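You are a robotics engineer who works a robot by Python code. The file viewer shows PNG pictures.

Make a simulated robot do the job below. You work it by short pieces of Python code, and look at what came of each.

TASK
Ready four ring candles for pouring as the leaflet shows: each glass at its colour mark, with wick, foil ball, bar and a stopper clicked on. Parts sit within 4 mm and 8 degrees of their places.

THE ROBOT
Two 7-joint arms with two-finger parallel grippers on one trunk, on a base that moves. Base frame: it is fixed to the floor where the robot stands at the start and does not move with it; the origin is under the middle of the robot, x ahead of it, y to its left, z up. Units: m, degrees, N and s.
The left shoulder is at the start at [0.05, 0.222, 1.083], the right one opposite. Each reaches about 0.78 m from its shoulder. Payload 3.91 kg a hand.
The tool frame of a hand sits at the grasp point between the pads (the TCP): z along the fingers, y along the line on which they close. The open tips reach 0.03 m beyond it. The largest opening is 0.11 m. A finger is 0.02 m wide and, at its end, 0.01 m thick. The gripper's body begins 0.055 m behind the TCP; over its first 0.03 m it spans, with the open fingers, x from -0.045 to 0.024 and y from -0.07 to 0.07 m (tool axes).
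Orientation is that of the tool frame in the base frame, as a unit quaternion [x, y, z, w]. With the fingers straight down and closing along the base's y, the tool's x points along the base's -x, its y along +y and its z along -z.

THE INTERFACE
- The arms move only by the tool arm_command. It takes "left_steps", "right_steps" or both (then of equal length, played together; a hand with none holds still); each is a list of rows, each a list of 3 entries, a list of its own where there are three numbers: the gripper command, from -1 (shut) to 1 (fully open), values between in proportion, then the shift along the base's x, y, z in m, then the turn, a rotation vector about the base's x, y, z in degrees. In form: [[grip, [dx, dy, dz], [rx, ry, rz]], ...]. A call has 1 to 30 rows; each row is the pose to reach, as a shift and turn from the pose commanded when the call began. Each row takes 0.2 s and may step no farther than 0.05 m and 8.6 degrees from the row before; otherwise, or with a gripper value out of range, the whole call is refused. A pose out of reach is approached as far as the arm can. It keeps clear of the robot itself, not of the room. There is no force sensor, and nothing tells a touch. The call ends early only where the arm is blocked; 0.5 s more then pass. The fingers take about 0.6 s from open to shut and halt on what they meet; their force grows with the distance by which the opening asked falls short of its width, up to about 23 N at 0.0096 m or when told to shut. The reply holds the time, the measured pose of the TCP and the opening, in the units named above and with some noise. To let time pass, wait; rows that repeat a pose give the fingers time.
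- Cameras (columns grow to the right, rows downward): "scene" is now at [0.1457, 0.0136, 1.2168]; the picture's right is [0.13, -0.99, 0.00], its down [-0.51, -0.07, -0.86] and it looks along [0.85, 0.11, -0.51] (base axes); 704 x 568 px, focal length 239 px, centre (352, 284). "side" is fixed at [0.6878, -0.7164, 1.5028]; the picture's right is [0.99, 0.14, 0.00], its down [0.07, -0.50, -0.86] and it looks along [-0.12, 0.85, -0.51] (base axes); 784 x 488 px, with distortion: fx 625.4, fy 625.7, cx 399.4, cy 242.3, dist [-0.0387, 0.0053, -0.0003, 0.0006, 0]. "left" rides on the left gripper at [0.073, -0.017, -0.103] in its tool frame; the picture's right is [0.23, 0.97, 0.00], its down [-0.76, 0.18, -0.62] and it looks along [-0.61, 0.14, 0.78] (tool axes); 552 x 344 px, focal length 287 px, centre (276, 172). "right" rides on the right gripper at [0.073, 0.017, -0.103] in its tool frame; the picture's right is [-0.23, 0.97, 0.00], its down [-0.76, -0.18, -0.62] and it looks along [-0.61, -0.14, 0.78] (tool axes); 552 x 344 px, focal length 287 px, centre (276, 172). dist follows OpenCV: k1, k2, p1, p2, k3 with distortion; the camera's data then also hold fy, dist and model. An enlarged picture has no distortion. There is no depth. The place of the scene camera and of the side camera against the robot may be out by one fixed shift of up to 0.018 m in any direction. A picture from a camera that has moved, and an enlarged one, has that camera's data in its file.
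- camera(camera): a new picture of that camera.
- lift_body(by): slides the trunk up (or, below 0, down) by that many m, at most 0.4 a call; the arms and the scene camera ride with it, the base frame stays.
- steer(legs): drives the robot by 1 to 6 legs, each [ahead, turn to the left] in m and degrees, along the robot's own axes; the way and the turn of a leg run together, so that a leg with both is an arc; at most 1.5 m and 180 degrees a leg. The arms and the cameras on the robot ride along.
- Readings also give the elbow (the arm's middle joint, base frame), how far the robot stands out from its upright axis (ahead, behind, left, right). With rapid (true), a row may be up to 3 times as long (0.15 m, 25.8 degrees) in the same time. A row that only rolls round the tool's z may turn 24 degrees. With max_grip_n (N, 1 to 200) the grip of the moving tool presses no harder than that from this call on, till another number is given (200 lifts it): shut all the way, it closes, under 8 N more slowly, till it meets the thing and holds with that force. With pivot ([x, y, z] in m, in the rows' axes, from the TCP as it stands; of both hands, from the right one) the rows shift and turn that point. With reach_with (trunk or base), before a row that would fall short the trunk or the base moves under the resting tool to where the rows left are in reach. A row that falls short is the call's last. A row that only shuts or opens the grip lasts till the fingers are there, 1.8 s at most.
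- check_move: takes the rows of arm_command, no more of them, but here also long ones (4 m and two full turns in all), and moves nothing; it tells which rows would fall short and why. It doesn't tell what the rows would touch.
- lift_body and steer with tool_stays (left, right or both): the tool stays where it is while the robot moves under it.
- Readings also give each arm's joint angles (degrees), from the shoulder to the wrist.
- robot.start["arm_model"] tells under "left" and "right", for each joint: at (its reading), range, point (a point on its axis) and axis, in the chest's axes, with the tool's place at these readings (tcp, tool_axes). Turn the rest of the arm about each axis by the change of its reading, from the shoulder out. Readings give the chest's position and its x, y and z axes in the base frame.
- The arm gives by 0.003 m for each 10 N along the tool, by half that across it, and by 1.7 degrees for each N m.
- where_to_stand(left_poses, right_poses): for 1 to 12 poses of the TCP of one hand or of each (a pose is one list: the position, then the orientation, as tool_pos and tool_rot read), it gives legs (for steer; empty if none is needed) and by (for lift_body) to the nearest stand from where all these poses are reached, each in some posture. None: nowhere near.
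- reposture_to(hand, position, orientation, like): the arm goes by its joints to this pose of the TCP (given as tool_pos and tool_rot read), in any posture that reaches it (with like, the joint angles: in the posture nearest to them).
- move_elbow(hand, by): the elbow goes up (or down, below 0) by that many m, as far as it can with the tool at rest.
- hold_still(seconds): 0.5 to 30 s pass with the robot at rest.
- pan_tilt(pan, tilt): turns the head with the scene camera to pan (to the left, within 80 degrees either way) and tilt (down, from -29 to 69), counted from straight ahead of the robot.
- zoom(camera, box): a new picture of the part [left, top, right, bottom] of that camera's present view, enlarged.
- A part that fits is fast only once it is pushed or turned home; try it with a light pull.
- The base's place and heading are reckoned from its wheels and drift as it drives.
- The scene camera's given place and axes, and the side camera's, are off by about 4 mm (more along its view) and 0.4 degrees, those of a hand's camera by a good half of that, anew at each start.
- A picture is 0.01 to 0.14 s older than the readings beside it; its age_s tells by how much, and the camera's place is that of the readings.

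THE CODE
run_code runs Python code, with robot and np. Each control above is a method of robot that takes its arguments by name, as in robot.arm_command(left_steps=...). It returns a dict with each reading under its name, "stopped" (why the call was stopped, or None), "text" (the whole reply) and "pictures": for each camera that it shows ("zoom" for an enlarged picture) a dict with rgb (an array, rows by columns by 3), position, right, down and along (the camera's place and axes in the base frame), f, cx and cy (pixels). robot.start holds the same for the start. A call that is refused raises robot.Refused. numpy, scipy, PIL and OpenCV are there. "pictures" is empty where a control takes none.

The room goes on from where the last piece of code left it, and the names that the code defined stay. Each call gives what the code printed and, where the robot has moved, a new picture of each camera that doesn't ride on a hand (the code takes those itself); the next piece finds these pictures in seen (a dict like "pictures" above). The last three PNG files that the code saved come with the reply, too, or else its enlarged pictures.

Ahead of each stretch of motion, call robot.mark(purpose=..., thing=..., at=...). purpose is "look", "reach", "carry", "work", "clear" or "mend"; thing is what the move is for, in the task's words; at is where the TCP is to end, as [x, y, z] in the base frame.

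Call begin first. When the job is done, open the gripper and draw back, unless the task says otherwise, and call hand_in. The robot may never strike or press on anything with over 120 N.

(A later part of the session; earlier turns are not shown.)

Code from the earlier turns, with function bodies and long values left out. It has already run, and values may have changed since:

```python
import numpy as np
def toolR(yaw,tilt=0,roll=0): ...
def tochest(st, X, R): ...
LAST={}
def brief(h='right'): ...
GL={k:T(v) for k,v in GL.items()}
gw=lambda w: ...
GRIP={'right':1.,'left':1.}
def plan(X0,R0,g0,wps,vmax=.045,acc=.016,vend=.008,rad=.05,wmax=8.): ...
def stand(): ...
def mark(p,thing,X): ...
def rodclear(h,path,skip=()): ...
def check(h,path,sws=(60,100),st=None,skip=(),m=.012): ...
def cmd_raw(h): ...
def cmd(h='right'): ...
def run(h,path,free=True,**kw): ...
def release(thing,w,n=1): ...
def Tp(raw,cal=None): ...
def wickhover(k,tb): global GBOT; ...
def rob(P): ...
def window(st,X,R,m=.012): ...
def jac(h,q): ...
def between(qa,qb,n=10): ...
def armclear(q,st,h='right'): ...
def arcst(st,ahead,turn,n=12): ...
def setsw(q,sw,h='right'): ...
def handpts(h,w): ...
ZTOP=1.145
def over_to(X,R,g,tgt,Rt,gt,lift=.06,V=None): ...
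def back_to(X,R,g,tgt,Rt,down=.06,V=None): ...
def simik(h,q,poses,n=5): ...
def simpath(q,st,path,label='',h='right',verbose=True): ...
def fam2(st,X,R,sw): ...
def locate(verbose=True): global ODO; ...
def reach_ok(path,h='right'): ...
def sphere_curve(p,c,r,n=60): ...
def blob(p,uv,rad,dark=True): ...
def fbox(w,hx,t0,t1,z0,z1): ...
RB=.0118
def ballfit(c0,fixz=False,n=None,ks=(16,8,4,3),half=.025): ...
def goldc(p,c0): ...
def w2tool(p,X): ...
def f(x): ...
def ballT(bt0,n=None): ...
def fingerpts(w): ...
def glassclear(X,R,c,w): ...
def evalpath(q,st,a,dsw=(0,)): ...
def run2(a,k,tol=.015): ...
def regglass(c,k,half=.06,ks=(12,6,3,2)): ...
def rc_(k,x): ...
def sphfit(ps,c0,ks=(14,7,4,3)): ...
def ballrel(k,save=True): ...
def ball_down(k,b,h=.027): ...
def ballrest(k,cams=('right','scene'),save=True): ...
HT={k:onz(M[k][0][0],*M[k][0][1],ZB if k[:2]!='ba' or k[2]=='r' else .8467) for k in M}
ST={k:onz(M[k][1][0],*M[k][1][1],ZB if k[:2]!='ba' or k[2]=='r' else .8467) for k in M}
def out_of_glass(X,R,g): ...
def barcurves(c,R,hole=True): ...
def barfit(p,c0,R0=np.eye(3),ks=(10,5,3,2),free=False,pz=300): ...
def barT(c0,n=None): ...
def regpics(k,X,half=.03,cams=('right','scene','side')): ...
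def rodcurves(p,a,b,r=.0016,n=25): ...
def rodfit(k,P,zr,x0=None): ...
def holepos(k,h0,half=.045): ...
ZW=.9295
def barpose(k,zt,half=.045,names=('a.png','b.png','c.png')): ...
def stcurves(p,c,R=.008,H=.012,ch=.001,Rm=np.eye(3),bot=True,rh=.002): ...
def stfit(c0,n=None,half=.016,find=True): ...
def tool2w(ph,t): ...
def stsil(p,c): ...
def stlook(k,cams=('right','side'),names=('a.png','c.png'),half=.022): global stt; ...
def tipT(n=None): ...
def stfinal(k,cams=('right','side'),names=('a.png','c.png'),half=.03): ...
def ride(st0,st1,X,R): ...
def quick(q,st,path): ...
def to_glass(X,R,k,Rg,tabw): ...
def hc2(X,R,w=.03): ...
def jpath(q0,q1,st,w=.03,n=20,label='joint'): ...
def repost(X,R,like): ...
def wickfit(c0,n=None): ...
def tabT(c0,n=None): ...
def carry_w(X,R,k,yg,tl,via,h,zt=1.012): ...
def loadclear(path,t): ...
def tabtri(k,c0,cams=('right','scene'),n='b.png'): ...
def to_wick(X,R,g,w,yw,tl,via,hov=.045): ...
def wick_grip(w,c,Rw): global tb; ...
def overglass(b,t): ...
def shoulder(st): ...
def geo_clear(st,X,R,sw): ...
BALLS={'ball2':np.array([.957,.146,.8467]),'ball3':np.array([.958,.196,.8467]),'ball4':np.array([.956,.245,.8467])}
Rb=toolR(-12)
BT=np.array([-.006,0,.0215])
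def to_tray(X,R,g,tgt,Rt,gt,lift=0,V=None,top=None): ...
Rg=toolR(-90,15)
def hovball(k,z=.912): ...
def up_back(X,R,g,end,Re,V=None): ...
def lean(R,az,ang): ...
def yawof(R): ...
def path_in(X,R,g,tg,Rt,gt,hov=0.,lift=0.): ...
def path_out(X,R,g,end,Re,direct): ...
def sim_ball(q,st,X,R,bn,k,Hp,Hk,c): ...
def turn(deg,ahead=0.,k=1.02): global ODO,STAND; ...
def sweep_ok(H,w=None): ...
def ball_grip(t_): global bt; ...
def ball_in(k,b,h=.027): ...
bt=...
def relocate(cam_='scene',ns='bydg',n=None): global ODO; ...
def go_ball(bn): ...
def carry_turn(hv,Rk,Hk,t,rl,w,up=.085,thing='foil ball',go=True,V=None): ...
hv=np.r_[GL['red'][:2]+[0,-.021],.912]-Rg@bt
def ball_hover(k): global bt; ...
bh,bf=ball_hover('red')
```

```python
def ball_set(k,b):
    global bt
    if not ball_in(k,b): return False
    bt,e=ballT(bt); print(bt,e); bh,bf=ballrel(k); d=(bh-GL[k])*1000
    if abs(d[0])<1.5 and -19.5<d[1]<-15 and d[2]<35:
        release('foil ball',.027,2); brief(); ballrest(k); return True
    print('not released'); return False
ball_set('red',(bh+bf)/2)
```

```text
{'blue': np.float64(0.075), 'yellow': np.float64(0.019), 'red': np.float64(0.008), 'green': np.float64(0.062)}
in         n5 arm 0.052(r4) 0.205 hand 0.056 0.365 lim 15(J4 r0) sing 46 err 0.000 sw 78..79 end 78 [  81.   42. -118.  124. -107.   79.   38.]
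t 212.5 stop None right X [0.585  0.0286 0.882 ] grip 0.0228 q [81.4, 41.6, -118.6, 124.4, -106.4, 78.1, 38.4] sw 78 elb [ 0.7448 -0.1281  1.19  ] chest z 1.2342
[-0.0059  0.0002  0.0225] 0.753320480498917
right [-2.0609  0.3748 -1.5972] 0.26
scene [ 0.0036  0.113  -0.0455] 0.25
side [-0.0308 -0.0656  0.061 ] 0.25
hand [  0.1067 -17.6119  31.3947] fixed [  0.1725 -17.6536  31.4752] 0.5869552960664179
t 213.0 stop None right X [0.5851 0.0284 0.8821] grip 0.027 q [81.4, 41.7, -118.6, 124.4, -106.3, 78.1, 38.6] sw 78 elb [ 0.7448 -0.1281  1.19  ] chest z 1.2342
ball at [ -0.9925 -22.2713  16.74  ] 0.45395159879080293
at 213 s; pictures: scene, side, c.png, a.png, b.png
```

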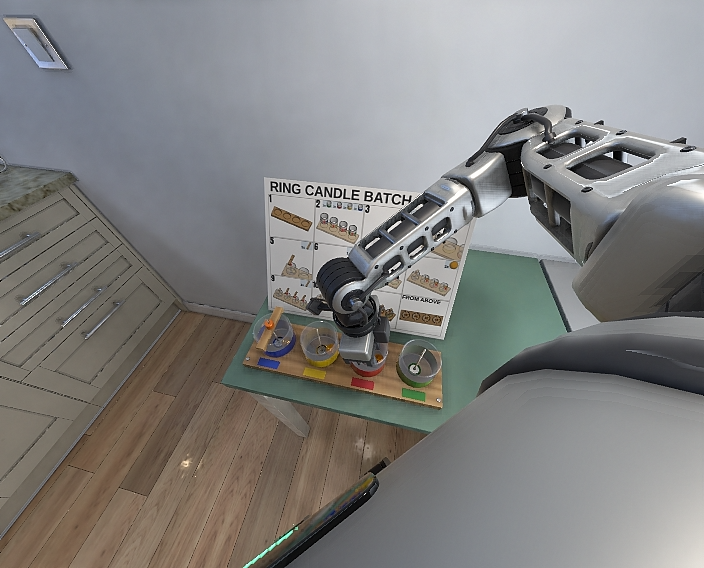

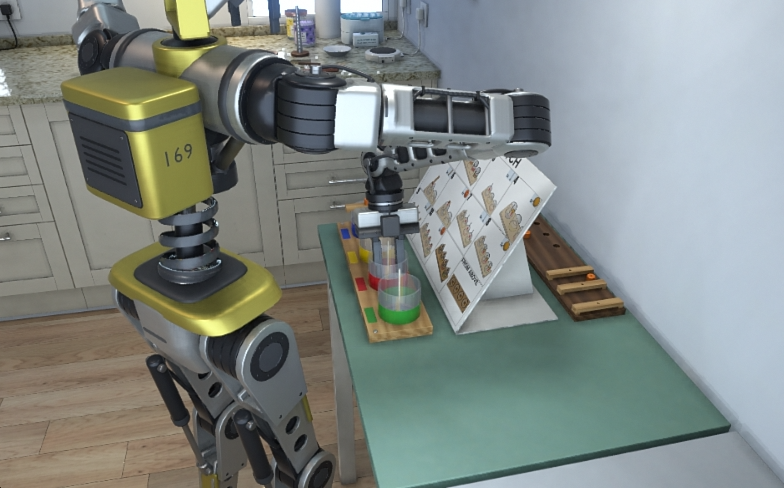

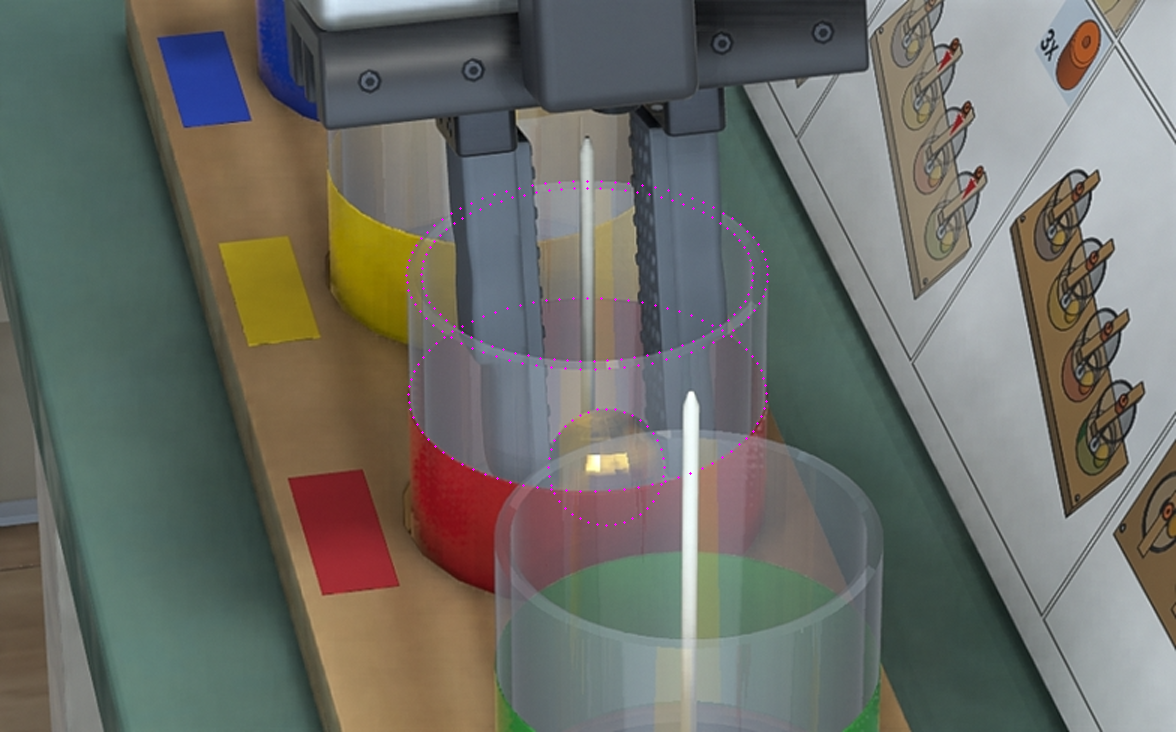

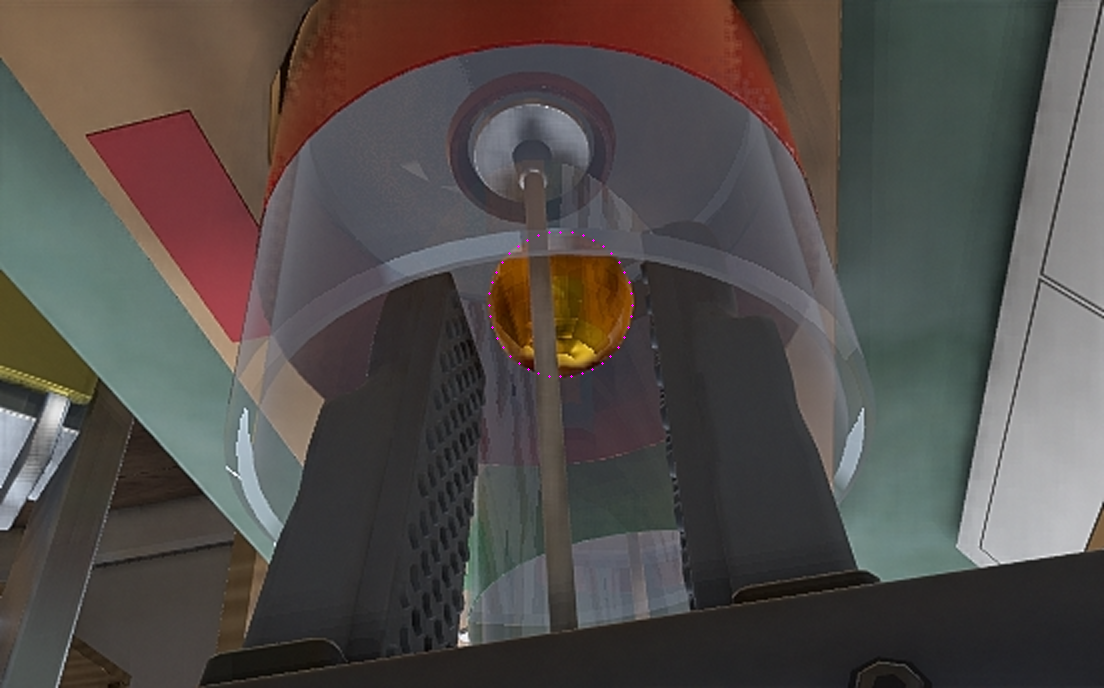

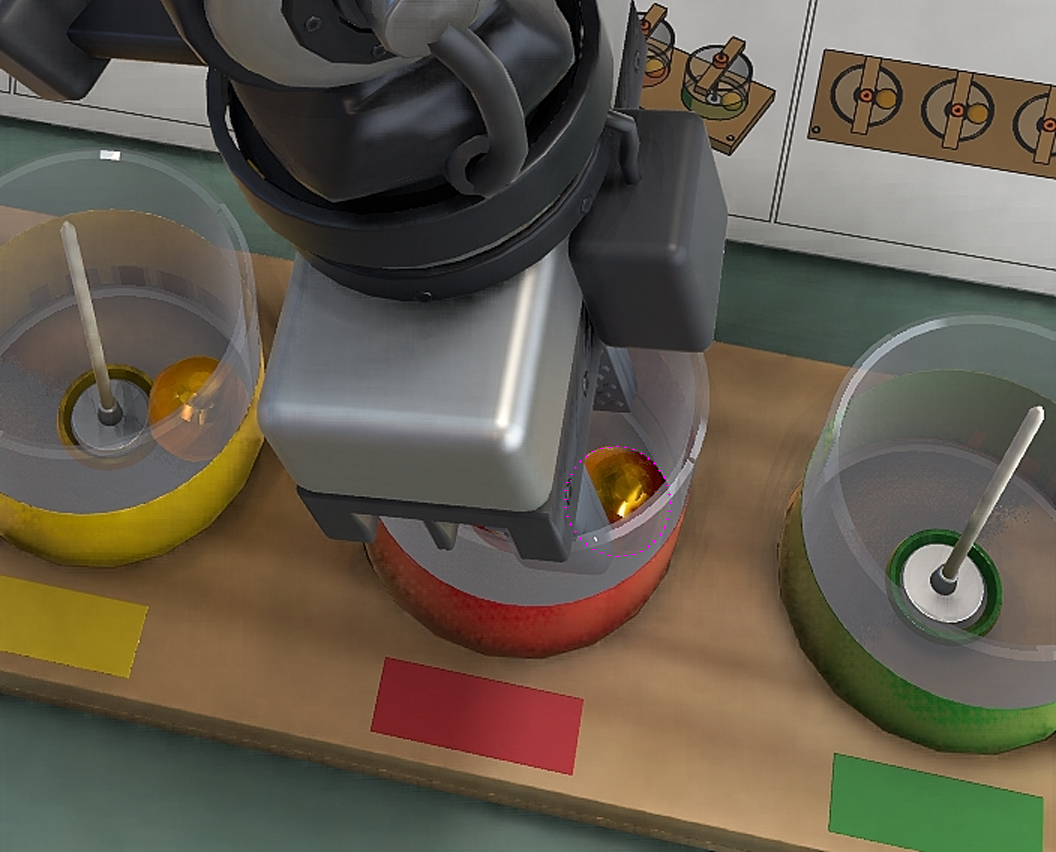

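```python
def leave_glass(thing='foil ball'):
    X,R=cmd(); a=plan(X,R,GRIP['right'],[(X+[0,0,.085],R,None,.012),(X+[.008,.012,.115],R,None)],vmax=.03,acc=.008,vend=.02)
    simpath(LAST['right_joint angles'],stand(),a,'out'); mark('clear',thing,a[-1][0])
    return reach_ok(a) and run('right',a)
if leave_glass():
    brief(); tg=BALLS['ball4']-Rb@BT; mark('reach','foil ball',tg)
    if sweep_ok(88):
        r=turn(88-stand()[2]); relocate(ns='by',n='a.png')
        st=stand(); q=np.array(LAST['right_joint angles']); X,R=cmd()
        a=path_in(X,R,GRIP['right'],tg,Rb,gw(.036),hov=.03); q1,_,_=simpath(q,st,a,'in'); simpath(q1,st,plan(a[-1][0],Rb,gw(.036),[(tg,Rb,None)]),'down')
        print(np.round(evalpath(q,st,a,(-6,0,6,12)),3)); check('right',a,sws=())
```

```text
out        n6 arm 0.056(r0) 0.203 hand 0.060 0.357 lim 11(J4 r4) sing 44 err 0.000 sw 78..80 end 80 [  96.   46. -108.  132.  -87.   89.   37.]
t 214.8 stop None right X [0.5926 0.0386 1.0005] grip 0.027 q [95.8, 45.7, -108.2, 131.4, -87.3, 88.9, 36.5] sw 80 elb [ 0.7483 -0.1445  1.2533] chest z 1.2354
sweep [0.111 0.36  0.098 0.186 0.041]
turned 44.89999999999999 None stand [ 0.2644 -0.0114 87.7182  1.2349]
{'b': 0.18, 'y': 0.48}
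{'b': 0.14, 'y': 0.49}
odo [  8.4715 -11.4136  -0.4888  41.659 ] rms 0.3124415274004253 stand [ 0.2641 -0.0139 87.556   1.2349]
in         n19 arm 0.034(r18) 0.026 hand 0.020 0.018 lim 5(J4 r3) sing 0 err 0.000 sw 57..111 end 57 [  91.   86. -127.   57.  -69.   61. -114.]
down       n2 arm 0.019(r1) 0.026 hand 0.066 0.018 lim 18(J3 r1) sing 7 err 0.000 sw 48..52 end 48 [  84.   81. -129.   53.  -59.   55. -118.]
[[  0.026   0.401   4.092   0.     55.143 100.593  84.816]
 [  0.026   0.346   4.61    0.     57.39   91.317  85.542]
 [  0.026   0.314   4.608   0.     59.12   81.907  85.975]
 [  0.026   0.296   4.606   0.     60.575  72.451  86.223]]
rows 19 hand leaf 0.020 wall 0.018 | {'blue': 0.097, 'yellow': 0.14, 'red': 0.219, 'green': 0.302} | every row is in reach
at 217 s; pictures: scene, side, a.png
```

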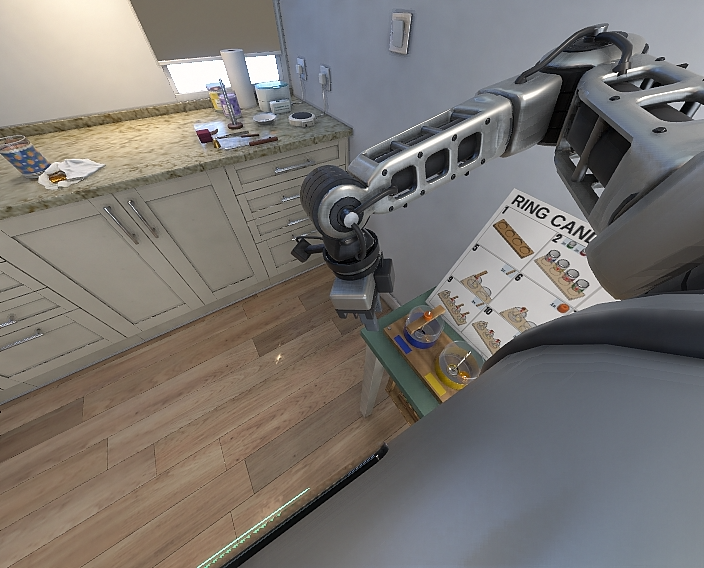

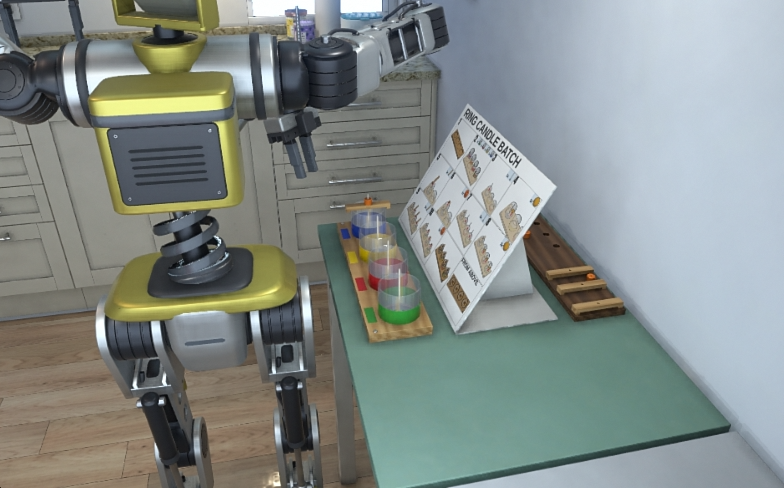

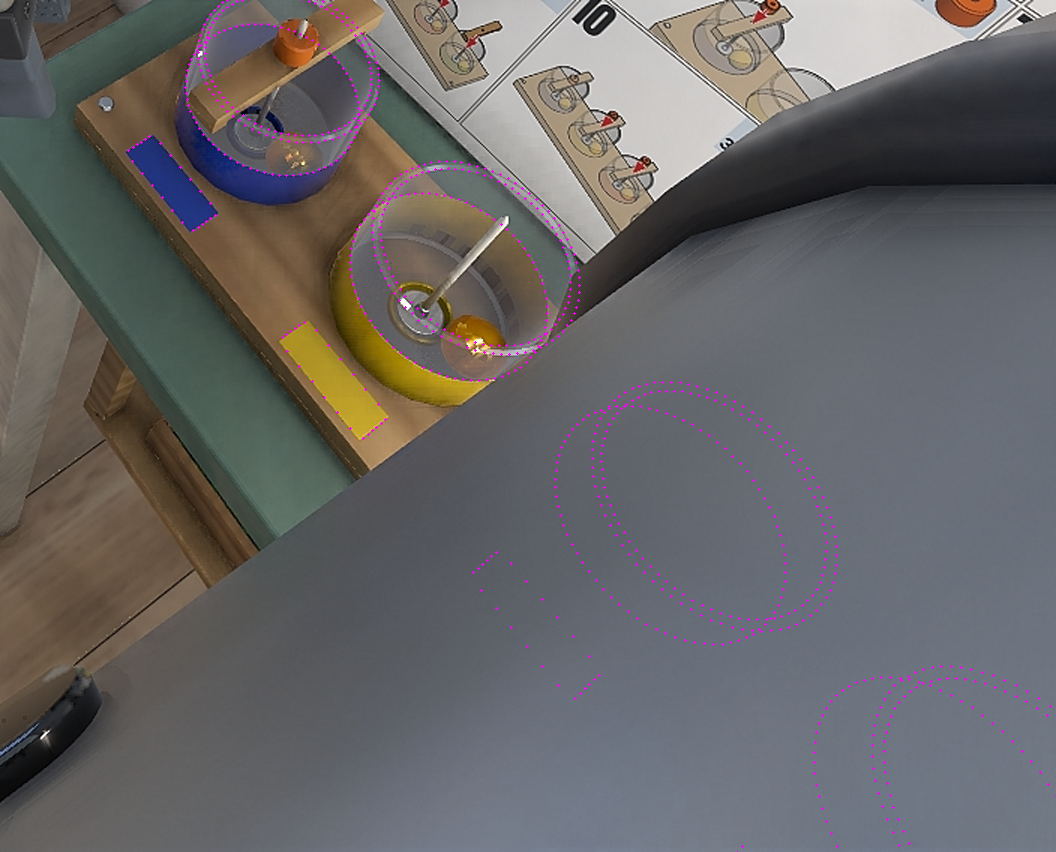

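```python
t_=go_ball('ball4')
if t_ is not None:
    STP={}
    for n,c0 in(('st2',[.911,.146,.848]),('st3',[.911,.195,.848])):
        try: x,t,e=stfit(np.array(c0),half=.02); print(n,x,e); STP[n]=x
        except Exception as ex: print(n,ex)
    if ball_grip(t_):
        hv=np.r_[GL['green'][:2]+[0,-.021],.912]-Rg@bt
        for Hk in(22,26): carry_turn(hv,Rg,Hk,bt,RB,.023,go=False)
```

```text
in         n19 arm 0.034(r18) 0.026 hand 0.020 0.018 lim 5(J4 r3) sing 0 err 0.000 sw 57..111 end 57 [  91.   86. -127.   57.  -69.   61. -114.]
down       n2 arm 0.019(r1) 0.026 hand 0.066 0.018 lim 18(J3 r1) sing 7 err 0.000 sw 48..52 end 48 [  84.   81. -129.   53.  -59.   55. -118.]
[[0.026, 0.401, 4.092, 0.0, 55.143, 100.593, 84.816], [0.026, 0.346, 4.61, 0.0, 57.39, 91.317, 85.542], [0.026, 0.314, 4.608, 0.0, 59.12, 81.907, 85.975], [0.026, 0.296, 4.606, 0.0, 60.575, 72.451, 86.223]]
rows 19 hand leaf 0.020 wall 0.018 | {'blue': 0.097, 'yellow': 0.14, 'red': 0.219, 'green': 0.302} | every row is in reach
t 221.6 stop None right X [0.9509 0.2432 0.8975] grip 0.0357 q [80.8, 86.4, -115.9, 58.0, -70.2, 60.4, -114.2] sw 59 elb [0.7863 0.0462 1.2229] chest z 1.2393
(np.float64(0.034141988573697726), np.float64(0.026640629769081034), array([0.7859, 0.0483, 1.2243]))
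[0.9576 0.2457 0.8455] 0.5073040011974745 [-0.0063  0.0024  0.0511]
st2 [0.9116 0.1451 0.8464] 0.2471135386643119
st3 [0.9115 0.195  0.8461] 0.23422414328942295
down       n4 arm 0.018(r3) 0.025 hand 0.061 0.017 lim 29(J3 r3) sing 5 err 0.000 sw 50..57 end 50 [  75.   81. -118.   52.  -62.   56. -118.]
ball in tool [-0.0065 -0.0021  0.0205] 0.4976555473816927
t 224.2 stop None right X [0.9503 0.2451 0.8674] grip 0.0231 q [74.5, 81.9, -117.4, 53.0, -62.8, 55.5, -117.3] sw 51 elb [0.7844 0.0686 1.2131] chest z 1.2393
held [-0.0061  0.0003  0.0219] 0.505272248826599
carry      n20 arm 0.028(r0) 0.026 hand 0.026 0.017 lim 5(J4 r16) sing 0 err 0.000 sw 55..108 end 87 [ 89.  44. -99. 134. -91.  98.  23.]
[0.4498 0.2534 1.0165] [[0.026, 0.067, 5.407, 0.0, 78.176, 99.505, 42.041], [0.026, 0.064, 5.405, 0.0, 86.295, 89.729, 43.838], [0.025, 0.064, 5.401, 0.0, 95.744, 77.795, 44.273]]
hover      n4 arm 0.143(r3) 0.274 hand 0.080 0.365 lim 10(J4 r0) sing 46 err 0.000 sw 86..86 end 86 [  79.   42. -107.  129. -106.   90.   22.]
load 0.02
rows 20 hand leaf 0.026 wall 0.017 | {'blue': 0.111, 'yellow': 0.153, 'red': 0.231, 'green': 0.309} | every row is in reach
carry      n20 arm 0.027(r0) 0.026 hand 0.026 0.017 lim 3(J4 r16) sing 2 err 0.000 sw 55..108 end 87 [ 89.  49. -99. 138. -91.  97.  25.]
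[0.4681 0.2398 1.0165] [[0.026, 1.679, 3.479, 0.0, 78.687, 99.878, 47.159], [0.026, 1.506, 3.476, 0.0, 86.334, 89.702, 48.957], [0.025, 1.429, 3.473, 0.0, 95.168, 77.287, 49.387]]
hover      n4 arm 0.137(r3) 0.263 hand 0.080 0.365 lim 7(J4 r0) sing 41 err 0.000 sw 85..86 end 85 [  79.   47. -108.  132. -107.   90.   25.]
load 0.02
rows 20 hand leaf 0.026 wall 0.017 | {'blue': 0.103, 'yellow': 0.141, 'red': 0.215, 'green': 0.297} | every row is in reach
at 224 s; pictures: scene, side, b.png, a.png
```

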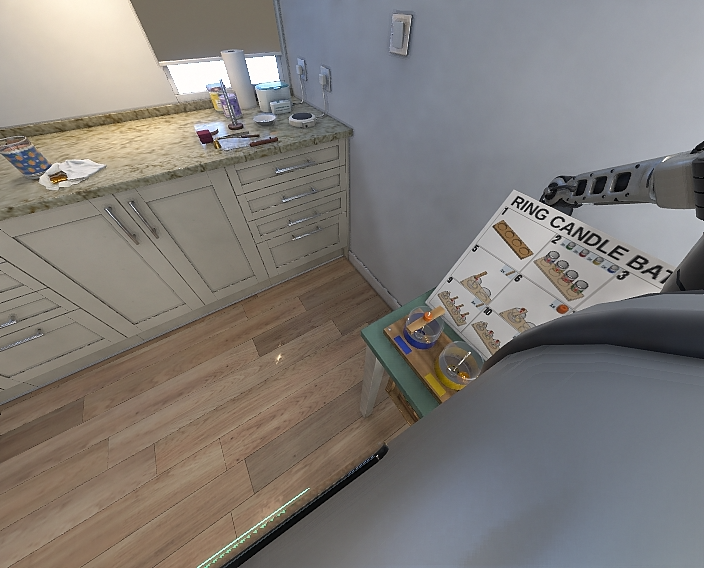

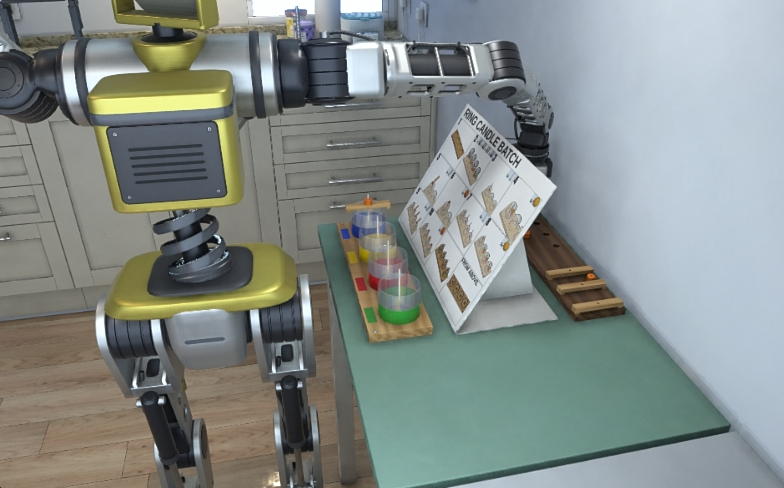

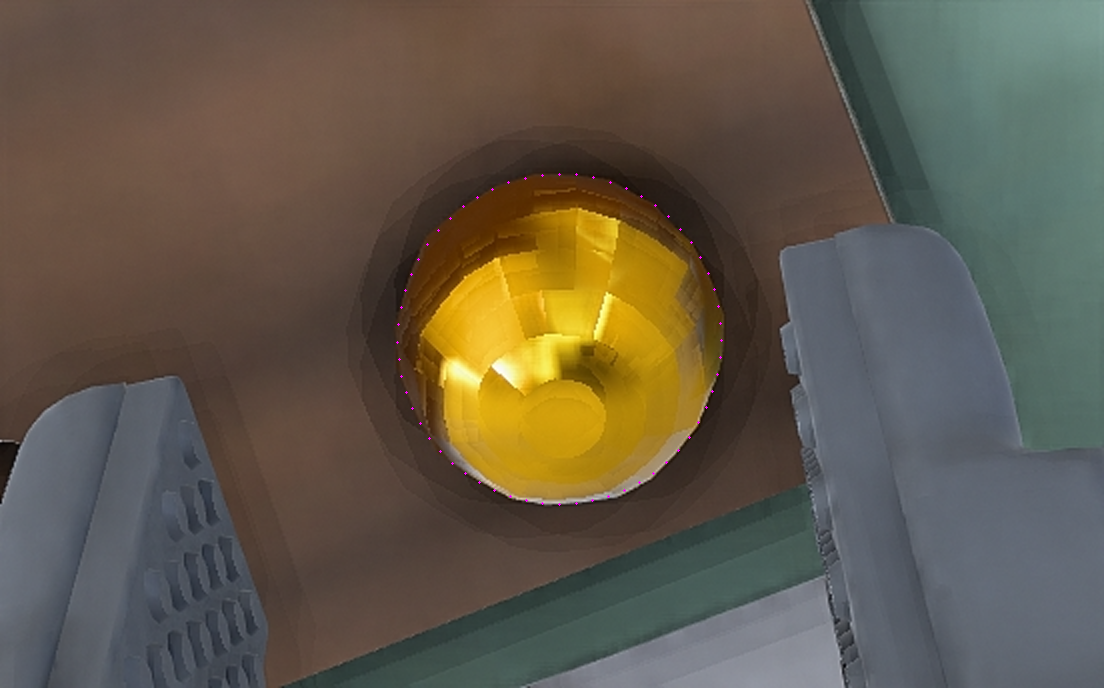

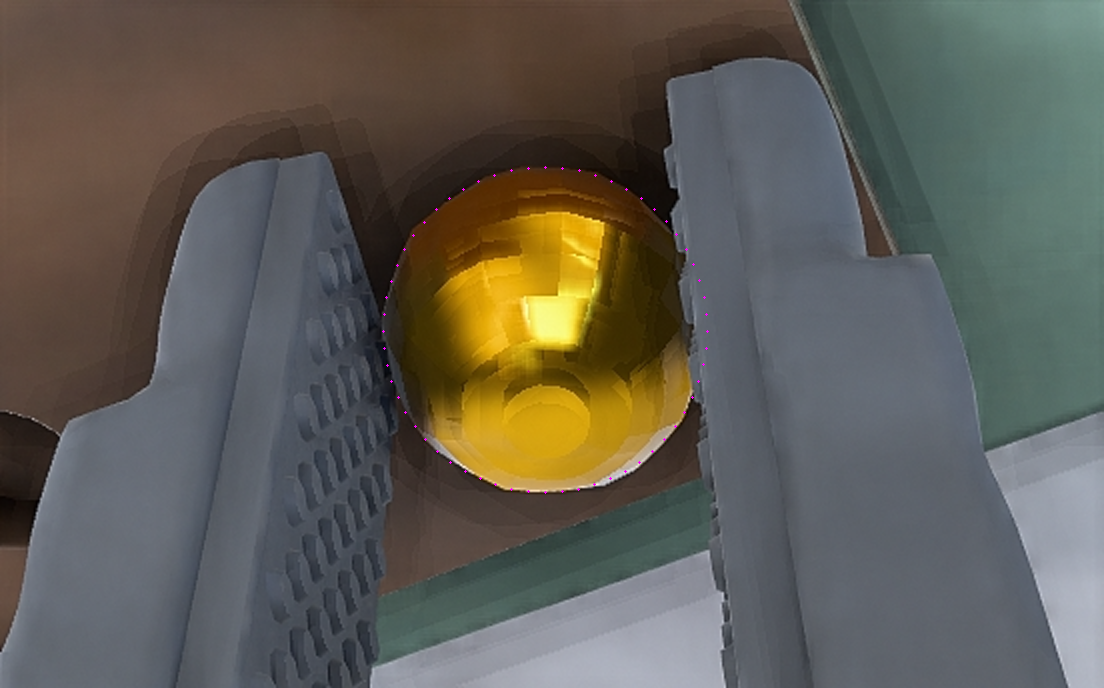

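```python
BARS={'bar1':np.array([.933,-.123,.848]),'bar2':np.array([.933,-.0615,.848]),'bar3':np.array([.933,-.012,.848])}
print({k:(HT[k],ST.get(k)) for k in BARS})
def bargrip(t):
    a=np.radians(abs(t)); hz=np.interp(abs(t),[0,15,30],[.01,.008,.0025]); up=np.interp(abs(t),[0,15],[.007,.008])
    return np.array([np.sign(t or 1)*(.01-up*np.sin(a)-hz*np.cos(a)),0,.0255-up*np.cos(a)+hz*np.sin(a)])
def bar_in(X,R,g,tg,Rt,via,Rmid=None,lift=0.,hov=.032):
    w=[(X+[0,0,lift],R,g,.03)] if lift else []
    w+=[(np.r_[v,1.0],Rmid if i==len(via)//2 else None,None,.08) for i,v in enumerate(via)]
    return plan(X,R,g,w+[(tg+[-.005,-.03,.075],Rt,1.,.04),(tg+[0,0,hov],Rt,1.)],vend=.006)
def bar_out(X,R,hv,Rk,via,Rmid=None):
    w=[(X+[0,0,.03],R,None,.02),(X+[-.005,-.04,.08],R,None,.04)]+[(np.r_[v,1.0],Rmid if i==len(via)//2 else None,None,.08) for i,v in enumerate(via)]
    return plan(X,R,gw(.092),w+[(hv+[0,0,.025],Rk,None,.02),(hv,Rk,None)],vend=.006)
c=stand()[:2]
for H,qs0 in((22,[89,44,-99,134,-91,98,23]),(26,[89,49,-99,138,-91,97,25])):
    st_=(c[0],c[1],H,1.238); X0=hv+[.008,.012,.065]; q_=simik('right',qs0,[tochest(st_,X0,Rg)])[-1]; print('== H',H,np.round(q_))
    for t1 in(15,20):
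        R1=toolR(-270,t1); tg=BARS['bar1']-R1@bargrip(t1)
        a=bar_in(X0,Rg,gw(.027),tg,R1,[(.66,-.17),(.76,-.27),(.88,-.24)],toolR(-185,10)); q1,_,_=simpath(q_,st_,a+plan(a[-1][0],R1,1.,[(tg,R1,None)]),'bar1 %d'%t1)
        Rk=toolR(-90,t1); h1=np.r_[GL['green'][:2],ZW+.008+.0125]-Rk@bargrip(t1)
        b=bar_out(tg,R1,h1,Rk,[(.88,-.24),(.76,-.27),(.66,-.17)],toolR(-185,t1)); b2=b+plan(h1,Rk,gw(.092),[(h1+[0,0,-.044],Rk,None)]); q2,_,_=simpath(q1,st_,b2,' green'); print('    ',rodclear('right',b2))
    for t2 in(-26,-32):
        R2=toolR(-90,t2); tg=BARS['bar2']-R2@bargrip(t2)
        a=bar_in(b2[-1][0],Rk,1.,tg,R2,[(.66,-.17),(.76,-.26),(.88,-.22)],None,lift=.06); q3,_,_=simpath(q2,st_,a+plan(a[-1][0],R2,1.,[(tg,R2,None)]),'bar2 %d'%t2)
        h2=np.r_[GL['red'][:2],ZW+.008+.0125]-R2@bargrip(t2)
        b=bar_out(tg,R2,h2,R2,[(.88,-.22),(.76,-.25),(.66,-.1)]); b3=b+plan(h2,R2,gw(.092),[(h2+[0,0,-.044],R2,None)]); q4,_,_=simpath(q3,st_,b3,' red'); print('    ',rodclear('right',b3))
```

```text
{'bar1': (array([ 0.9341, -0.1219,  0.848 ]), array([ 0.9324, -0.1236,  0.848 ])), 'bar2': (array([ 0.9345, -0.061 ,  0.848 ]), array([ 0.9326, -0.0622,  0.848 ])), 'bar3': (array([ 0.9343, -0.0117,  0.848 ]), array([ 0.9322, -0.0128,  0.848 ]))}
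== H 22 [  87.   41. -100.  131.  -94.   96.   22.]
bar1 15    n30 arm 0.033(r29) 0.044 hand 0.011 0.017 lim 13(J4 r1) sing 11 err 0.000 sw 79..86 end 79 [ 71.  35. -95.  35. -70.  64. 105.]
 green     n31 arm 0.038(r0) 0.044 hand 0.005 0.017 lim 13(J4 r25) sing 13 err 0.000 sw 79..87 end 87 [  78.   39. -106.  126. -106.   91.   23.]
     {'blue': np.float64(0.169), 'yellow': np.float64(0.089), 'red': np.float64(0.06), 'green': np.float64(0.044)}
bar1 20    n30 arm 0.046(r29) 0.044 hand 0.011 0.017 lim 13(J4 r1) sing 11 err 0.000 sw 79..86 end 79 [ 70.  36. -94.  34. -64.  63. 100.]
 green     n31 arm 0.050(r0) 0.044 hand -0.006 0.017 lim 14(J6 r25) sing 15 err 0.000 sw 79..87 end 87 [  78.   35. -106.  123. -104.   95.   23.]
     {'blue': np.float64(0.157), 'yellow': np.float64(0.077), 'red': np.float64(0.052), 'green': np.float64(0.044)}
bar2 -26   n20 arm 0.009(r19) 0.044 hand 0.031 0.017 lim 11(J4 r3) sing 7 err 0.000 sw 83..87 end 85 [ 69.  30. -89.  29. -63.  62. -80.]
 red       n21 arm 0.013(r0) 0.044 hand 0.006 0.017 lim 7(J4 r14) sing 0 err 0.000 sw 82..92 end 92 [  67.   50.  -99.  131. -128.   56.   20.]
     {'blue': np.float64(0.184), 'yellow': np.float64(0.094), 'red': np.float64(0.044), 'green': np.float64(0.035)}
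bar2 -32   n20 arm 0.021(r19) 0.044 hand 0.033 0.017 lim 11(J4 r3) sing 5 err 0.000 sw 83..87 end 86 [ 67.  30. -87.  27. -56.  62. -87.]
 red       n21 arm 0.026(r0) 0.044 hand 0.005 0.017 lim 5(J4 r15) sing 1 err 0.000 sw 80..93 end 92 [  63.   54.  -97.  132. -132.   49.   18.]
     {'blue': np.float64(0.184), 'yellow': np.float64(0.093), 'red': np.float64(0.044), 'green': np.float64(0.027)}
== H 26 [  87.   47. -101.  134.  -94.   96.   24.]
bar1 15    n30 arm 0.040(r29) 0.044 hand 0.011 0.017 lim 10(J4 r1) sing 4 err 0.000 sw 75..86 end 75 [ 72.  44. -98.  44. -68.  61. 108.]
 green     n31 arm 0.044(r0) 0.044 hand 0.005 0.017 lim 9(J4 r25) sing 6 err 0.000 sw 76..87 end 86 [  78.   44. -107.  129. -107.   90.   25.]
     {'blue': np.float64(0.169), 'yellow': np.float64(0.089), 'red': np.float64(0.06), 'green': np.float64(0.044)}
bar1 20    n30 arm 0.052(r29) 0.044 hand 0.011 0.017 lim 10(J4 r1) sing 4 err 0.000 sw 75..86 end 75 [ 71.  45. -97.  43. -62.  60. 103.]
 green     n31 arm 0.056(r0) 0.044 hand -0.006 0.017 lim 12(J4 r25) sing 8 err 0.000 sw 76..87 end 86 [  78.   40. -107.  126. -104.   94.   26.]
     {'blue': np.float64(0.157), 'yellow': np.float64(0.077), 'red': np.float64(0.052), 'green': np.float64(0.044)}
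bar2 -26   n20 arm 0.018(r19) 0.044 hand 0.031 0.017 lim 8(J4 r3) sing 0 err 0.000 sw 80..87 end 80 [ 69.  40. -93.  40. -60.  58. -77.]
 red       n21 arm 0.020(r0) 0.044 hand 0.006 0.017 lim 3(J4 r14) sing 1 err 0.000 sw 80..90 end 90 [  68.   55. -101.  134. -131.   54.   24.]
     {'blue': np.float64(0.184), 'yellow': np.float64(0.094), 'red': np.float64(0.044), 'green': np.float64(0.035)}
bar2 -32   n20 arm 0.031(r19) 0.044 hand 0.033 0.017 lim 8(J4 r3) sing 1 err 0.000 sw 79..87 end 79 [ 67.  40. -92.  38. -52.  58. -84.]
 red       n21 arm 0.033(r0) 0.044 hand 0.005 0.017 lim 2(J4 r15) sing 1 err 0.000 sw 79..90 end 89 [  63.   59. -100.  135. -135.   47.   22.]
     {'blue': np.float64(0.184), 'yellow': np.float64(0.093), 'red': np.float64(0.044), 'green': np.float64(0.027)}
at 224 s; pictures: none, as the robot has not moved
```

```python
if carry_turn(hv,Rg,24.5,bt,RB,.023) and sweep_ok(24.5):
    turn(24.0-stand()[2]); relocate(); brief()
    if abs(stand()[2]-24.5)<2.5: bh,bf=ball_hover('green')
```

```text
carry      n20 arm 0.027(r0) 0.026 hand 0.027 0.017 lim 4(J4 r16) sing 2 err 0.000 sw 55..108 end 87 [ 89.  47. -99. 136. -91.  97.  24.]
[0.4613 0.245  1.0165] [[0.026, 1.746, 4.031, 0.0, 78.464, 99.761, 45.211], [0.026, 1.566, 4.029, 0.0, 86.307, 89.732, 47.016], [0.025, 1.487, 4.025, 0.0, 95.392, 77.492, 47.45]]
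hover      n4 arm 0.139(r3) 0.267 hand 0.080 0.365 lim 8(J4 r0) sing 43 err 0.000 sw 86..86 end 86 [  79.   45. -108.  131. -107.   90.   24.]
load 0.02
rows 20 hand leaf 0.027 wall 0.017 | {'blue': 0.107, 'yellow': 0.145, 'red': 0.221, 'green': 0.301} | every row is in reach
t 228.7 stop None right X [0.4604 0.2456 1.0151] grip 0.0231 q [89.7, 46.5, -99.5, 136.2, -90.8, 97.3, 24.7] sw 86 elb [0.7006 0.2361 1.233 ] chest z 1.2402
sweep [0.122 0.36  0.083 0.184 0.057]
turned -61.199999999999996 None stand [ 0.2653 -0.0129 25.132   1.2397]
{'b': 0.14, 'y': 0.53, 'd': 0.17, 'g': 0.18}
{'b': 0.12, 'y': 0.43, 'd': 0.16, 'g': 0.14}
odo [ 6.2633 -3.2809 -0.4685 21.7961] rms 0.20752050955914805 stand [ 0.2662 -0.0097 25.218   1.2397]
t 231.9 stop None right X [ 0.5867 -0.0615  1.0151] grip 0.0231 q [89.7, 46.7, -99.4, 136.3, -90.9, 97.2, 24.6] sw 86 elb [ 0.6899 -0.279   1.2354] chest z 1.2402
rows 5 hand leaf 0.080 wall 0.364 | {'blue': 0.184, 'yellow': 0.103, 'red': 0.064, 'green': 0.01} | every row is in reach
t 233.3 stop None right X [ 0.5838 -0.0731  0.9325] grip 0.0231 q [78.6, 46.8, -107.7, 132.5, -107.5, 90.5, 24.1] sw 86 elb [ 0.6814 -0.2837  1.1892] chest z 1.2402
[-0.0064  0.0002  0.0227] 0.6150030857704999
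right [-0.9491  0.3227  0.847 ] 0.25
scene [-0.3074  0.0471  1.1469] 0.25
side [ 0.1468  0.2272 -0.2014] 0.25
hand [ -1.1111 -23.0565  81.0279] fixed [ -1.1295 -23.0636  81.3241] 0.6785905113990078
at 233 s; pictures: scene, side, a.png, b.png, c.png
```

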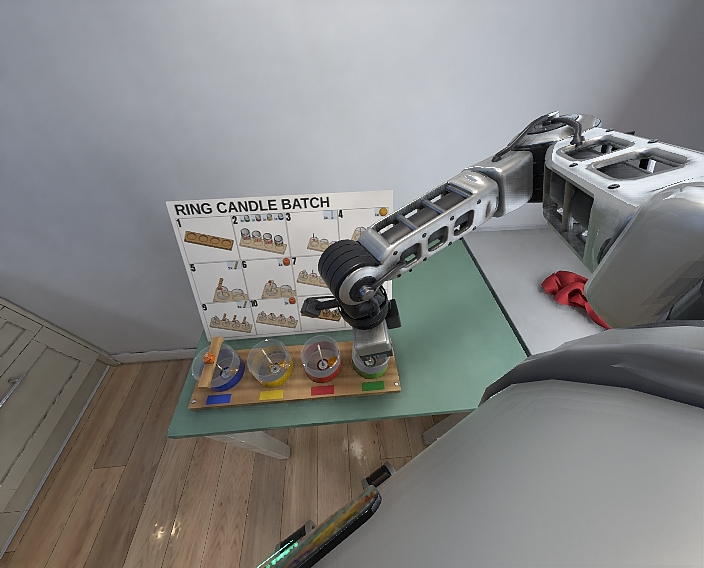

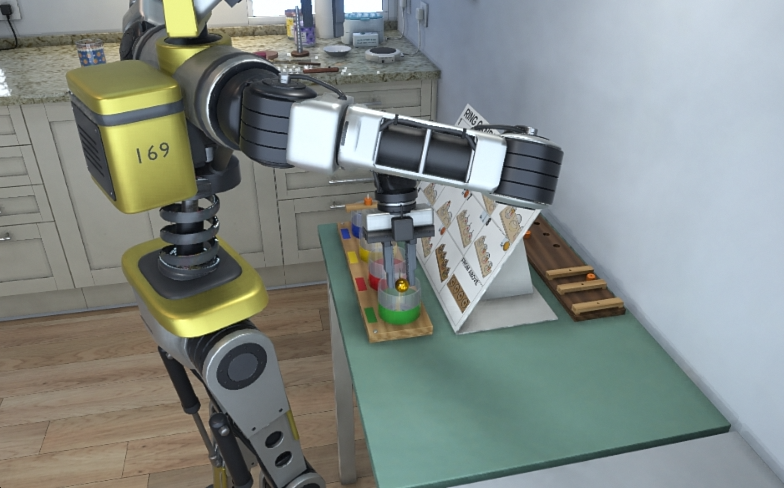

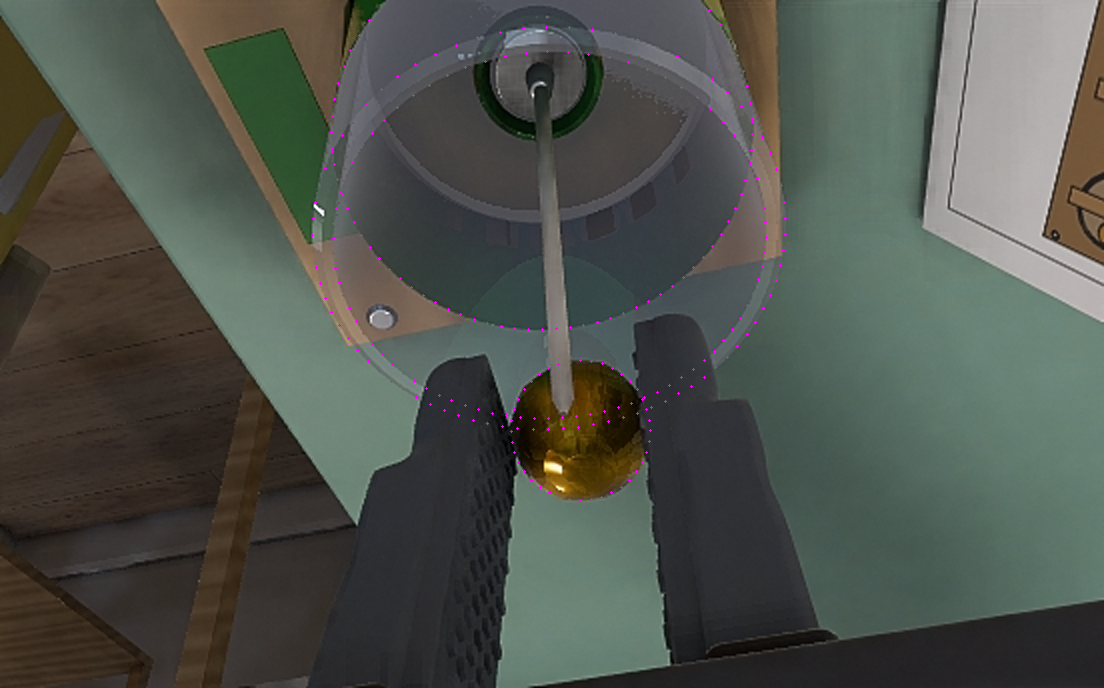

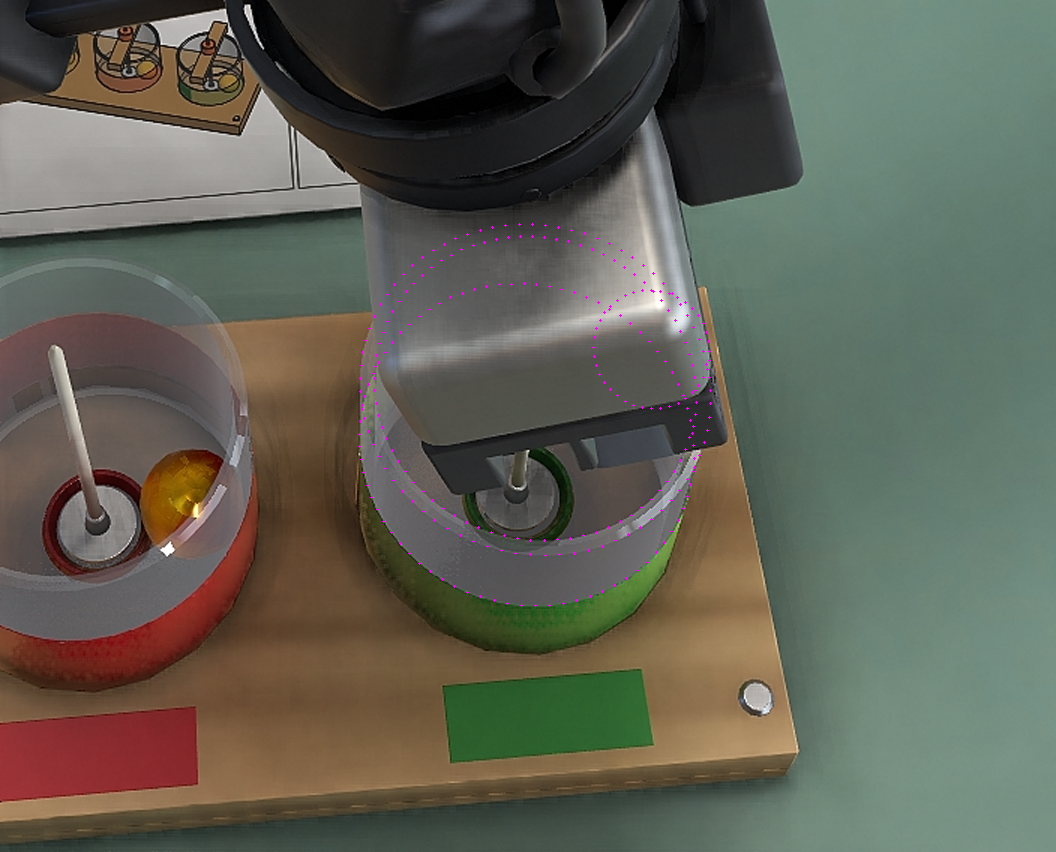

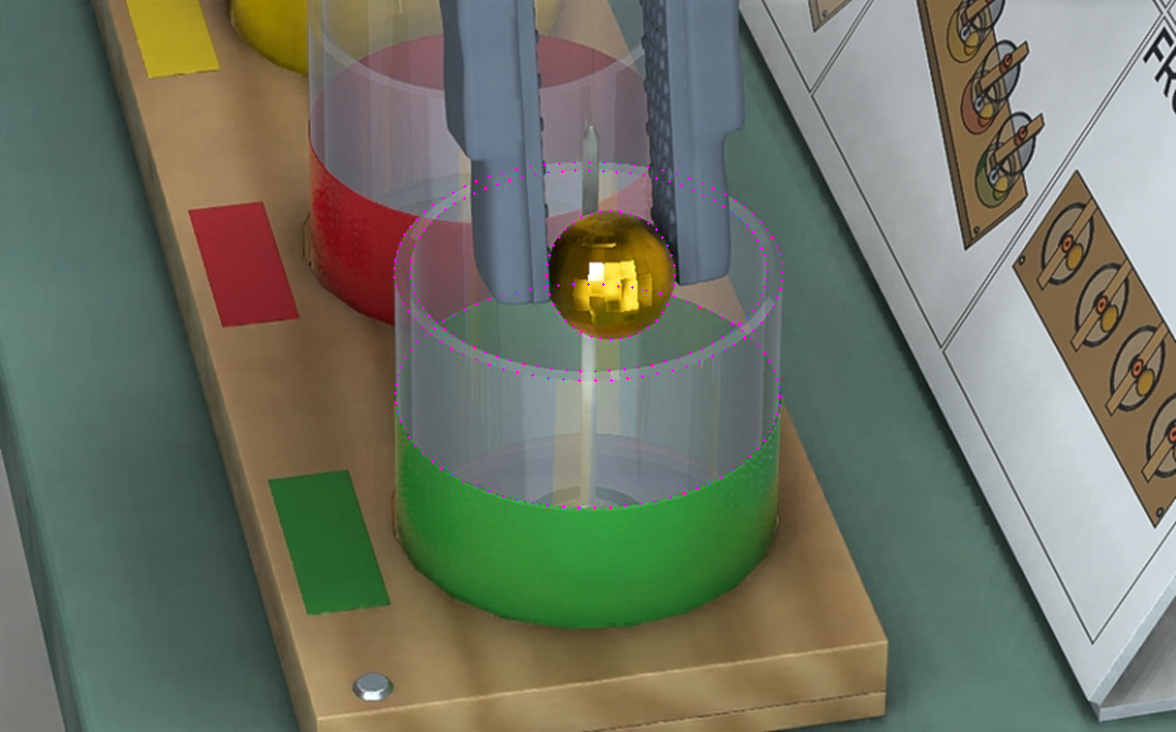

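```python
ball_set('green',bh+[.0002,.0007,-.0005])
```

```text
{'blue': np.float64(0.163), 'yellow': np.float64(0.072), 'red': np.float64(0.018), 'green': np.float64(0.008)}
in         n6 arm 0.120(r5) 0.266 hand 0.056 0.365 lim 13(J4 r0) sing 44 err 0.000 sw 85..86 end 85 [  73.   43. -111.  126. -114.   86.   24.]
t 234.8 stop None right X [ 0.5864 -0.0679  0.8831] grip 0.0231 q [73.2, 43.4, -111.8, 125.2, -114.3, 85.2, 23.7] sw 85 elb [ 0.6854 -0.2688  1.1685] chest z 1.2409
[-0.0063  0.0003  0.0224] 0.5846438422461612
right [-0.9194  0.4885 -1.2676] 0.26
scene [-0.0728  0.0132  0.0819] 0.29
side [ 0.1825  0.3688 -0.3097] 0.25
hand [  1.5989 -16.8853  31.605 ] fixed [  2.2142 -13.5546  29.1266] 0.508948973121247
not released
at 235 s; pictures: scene, side, a.png, b.png, c.png
```

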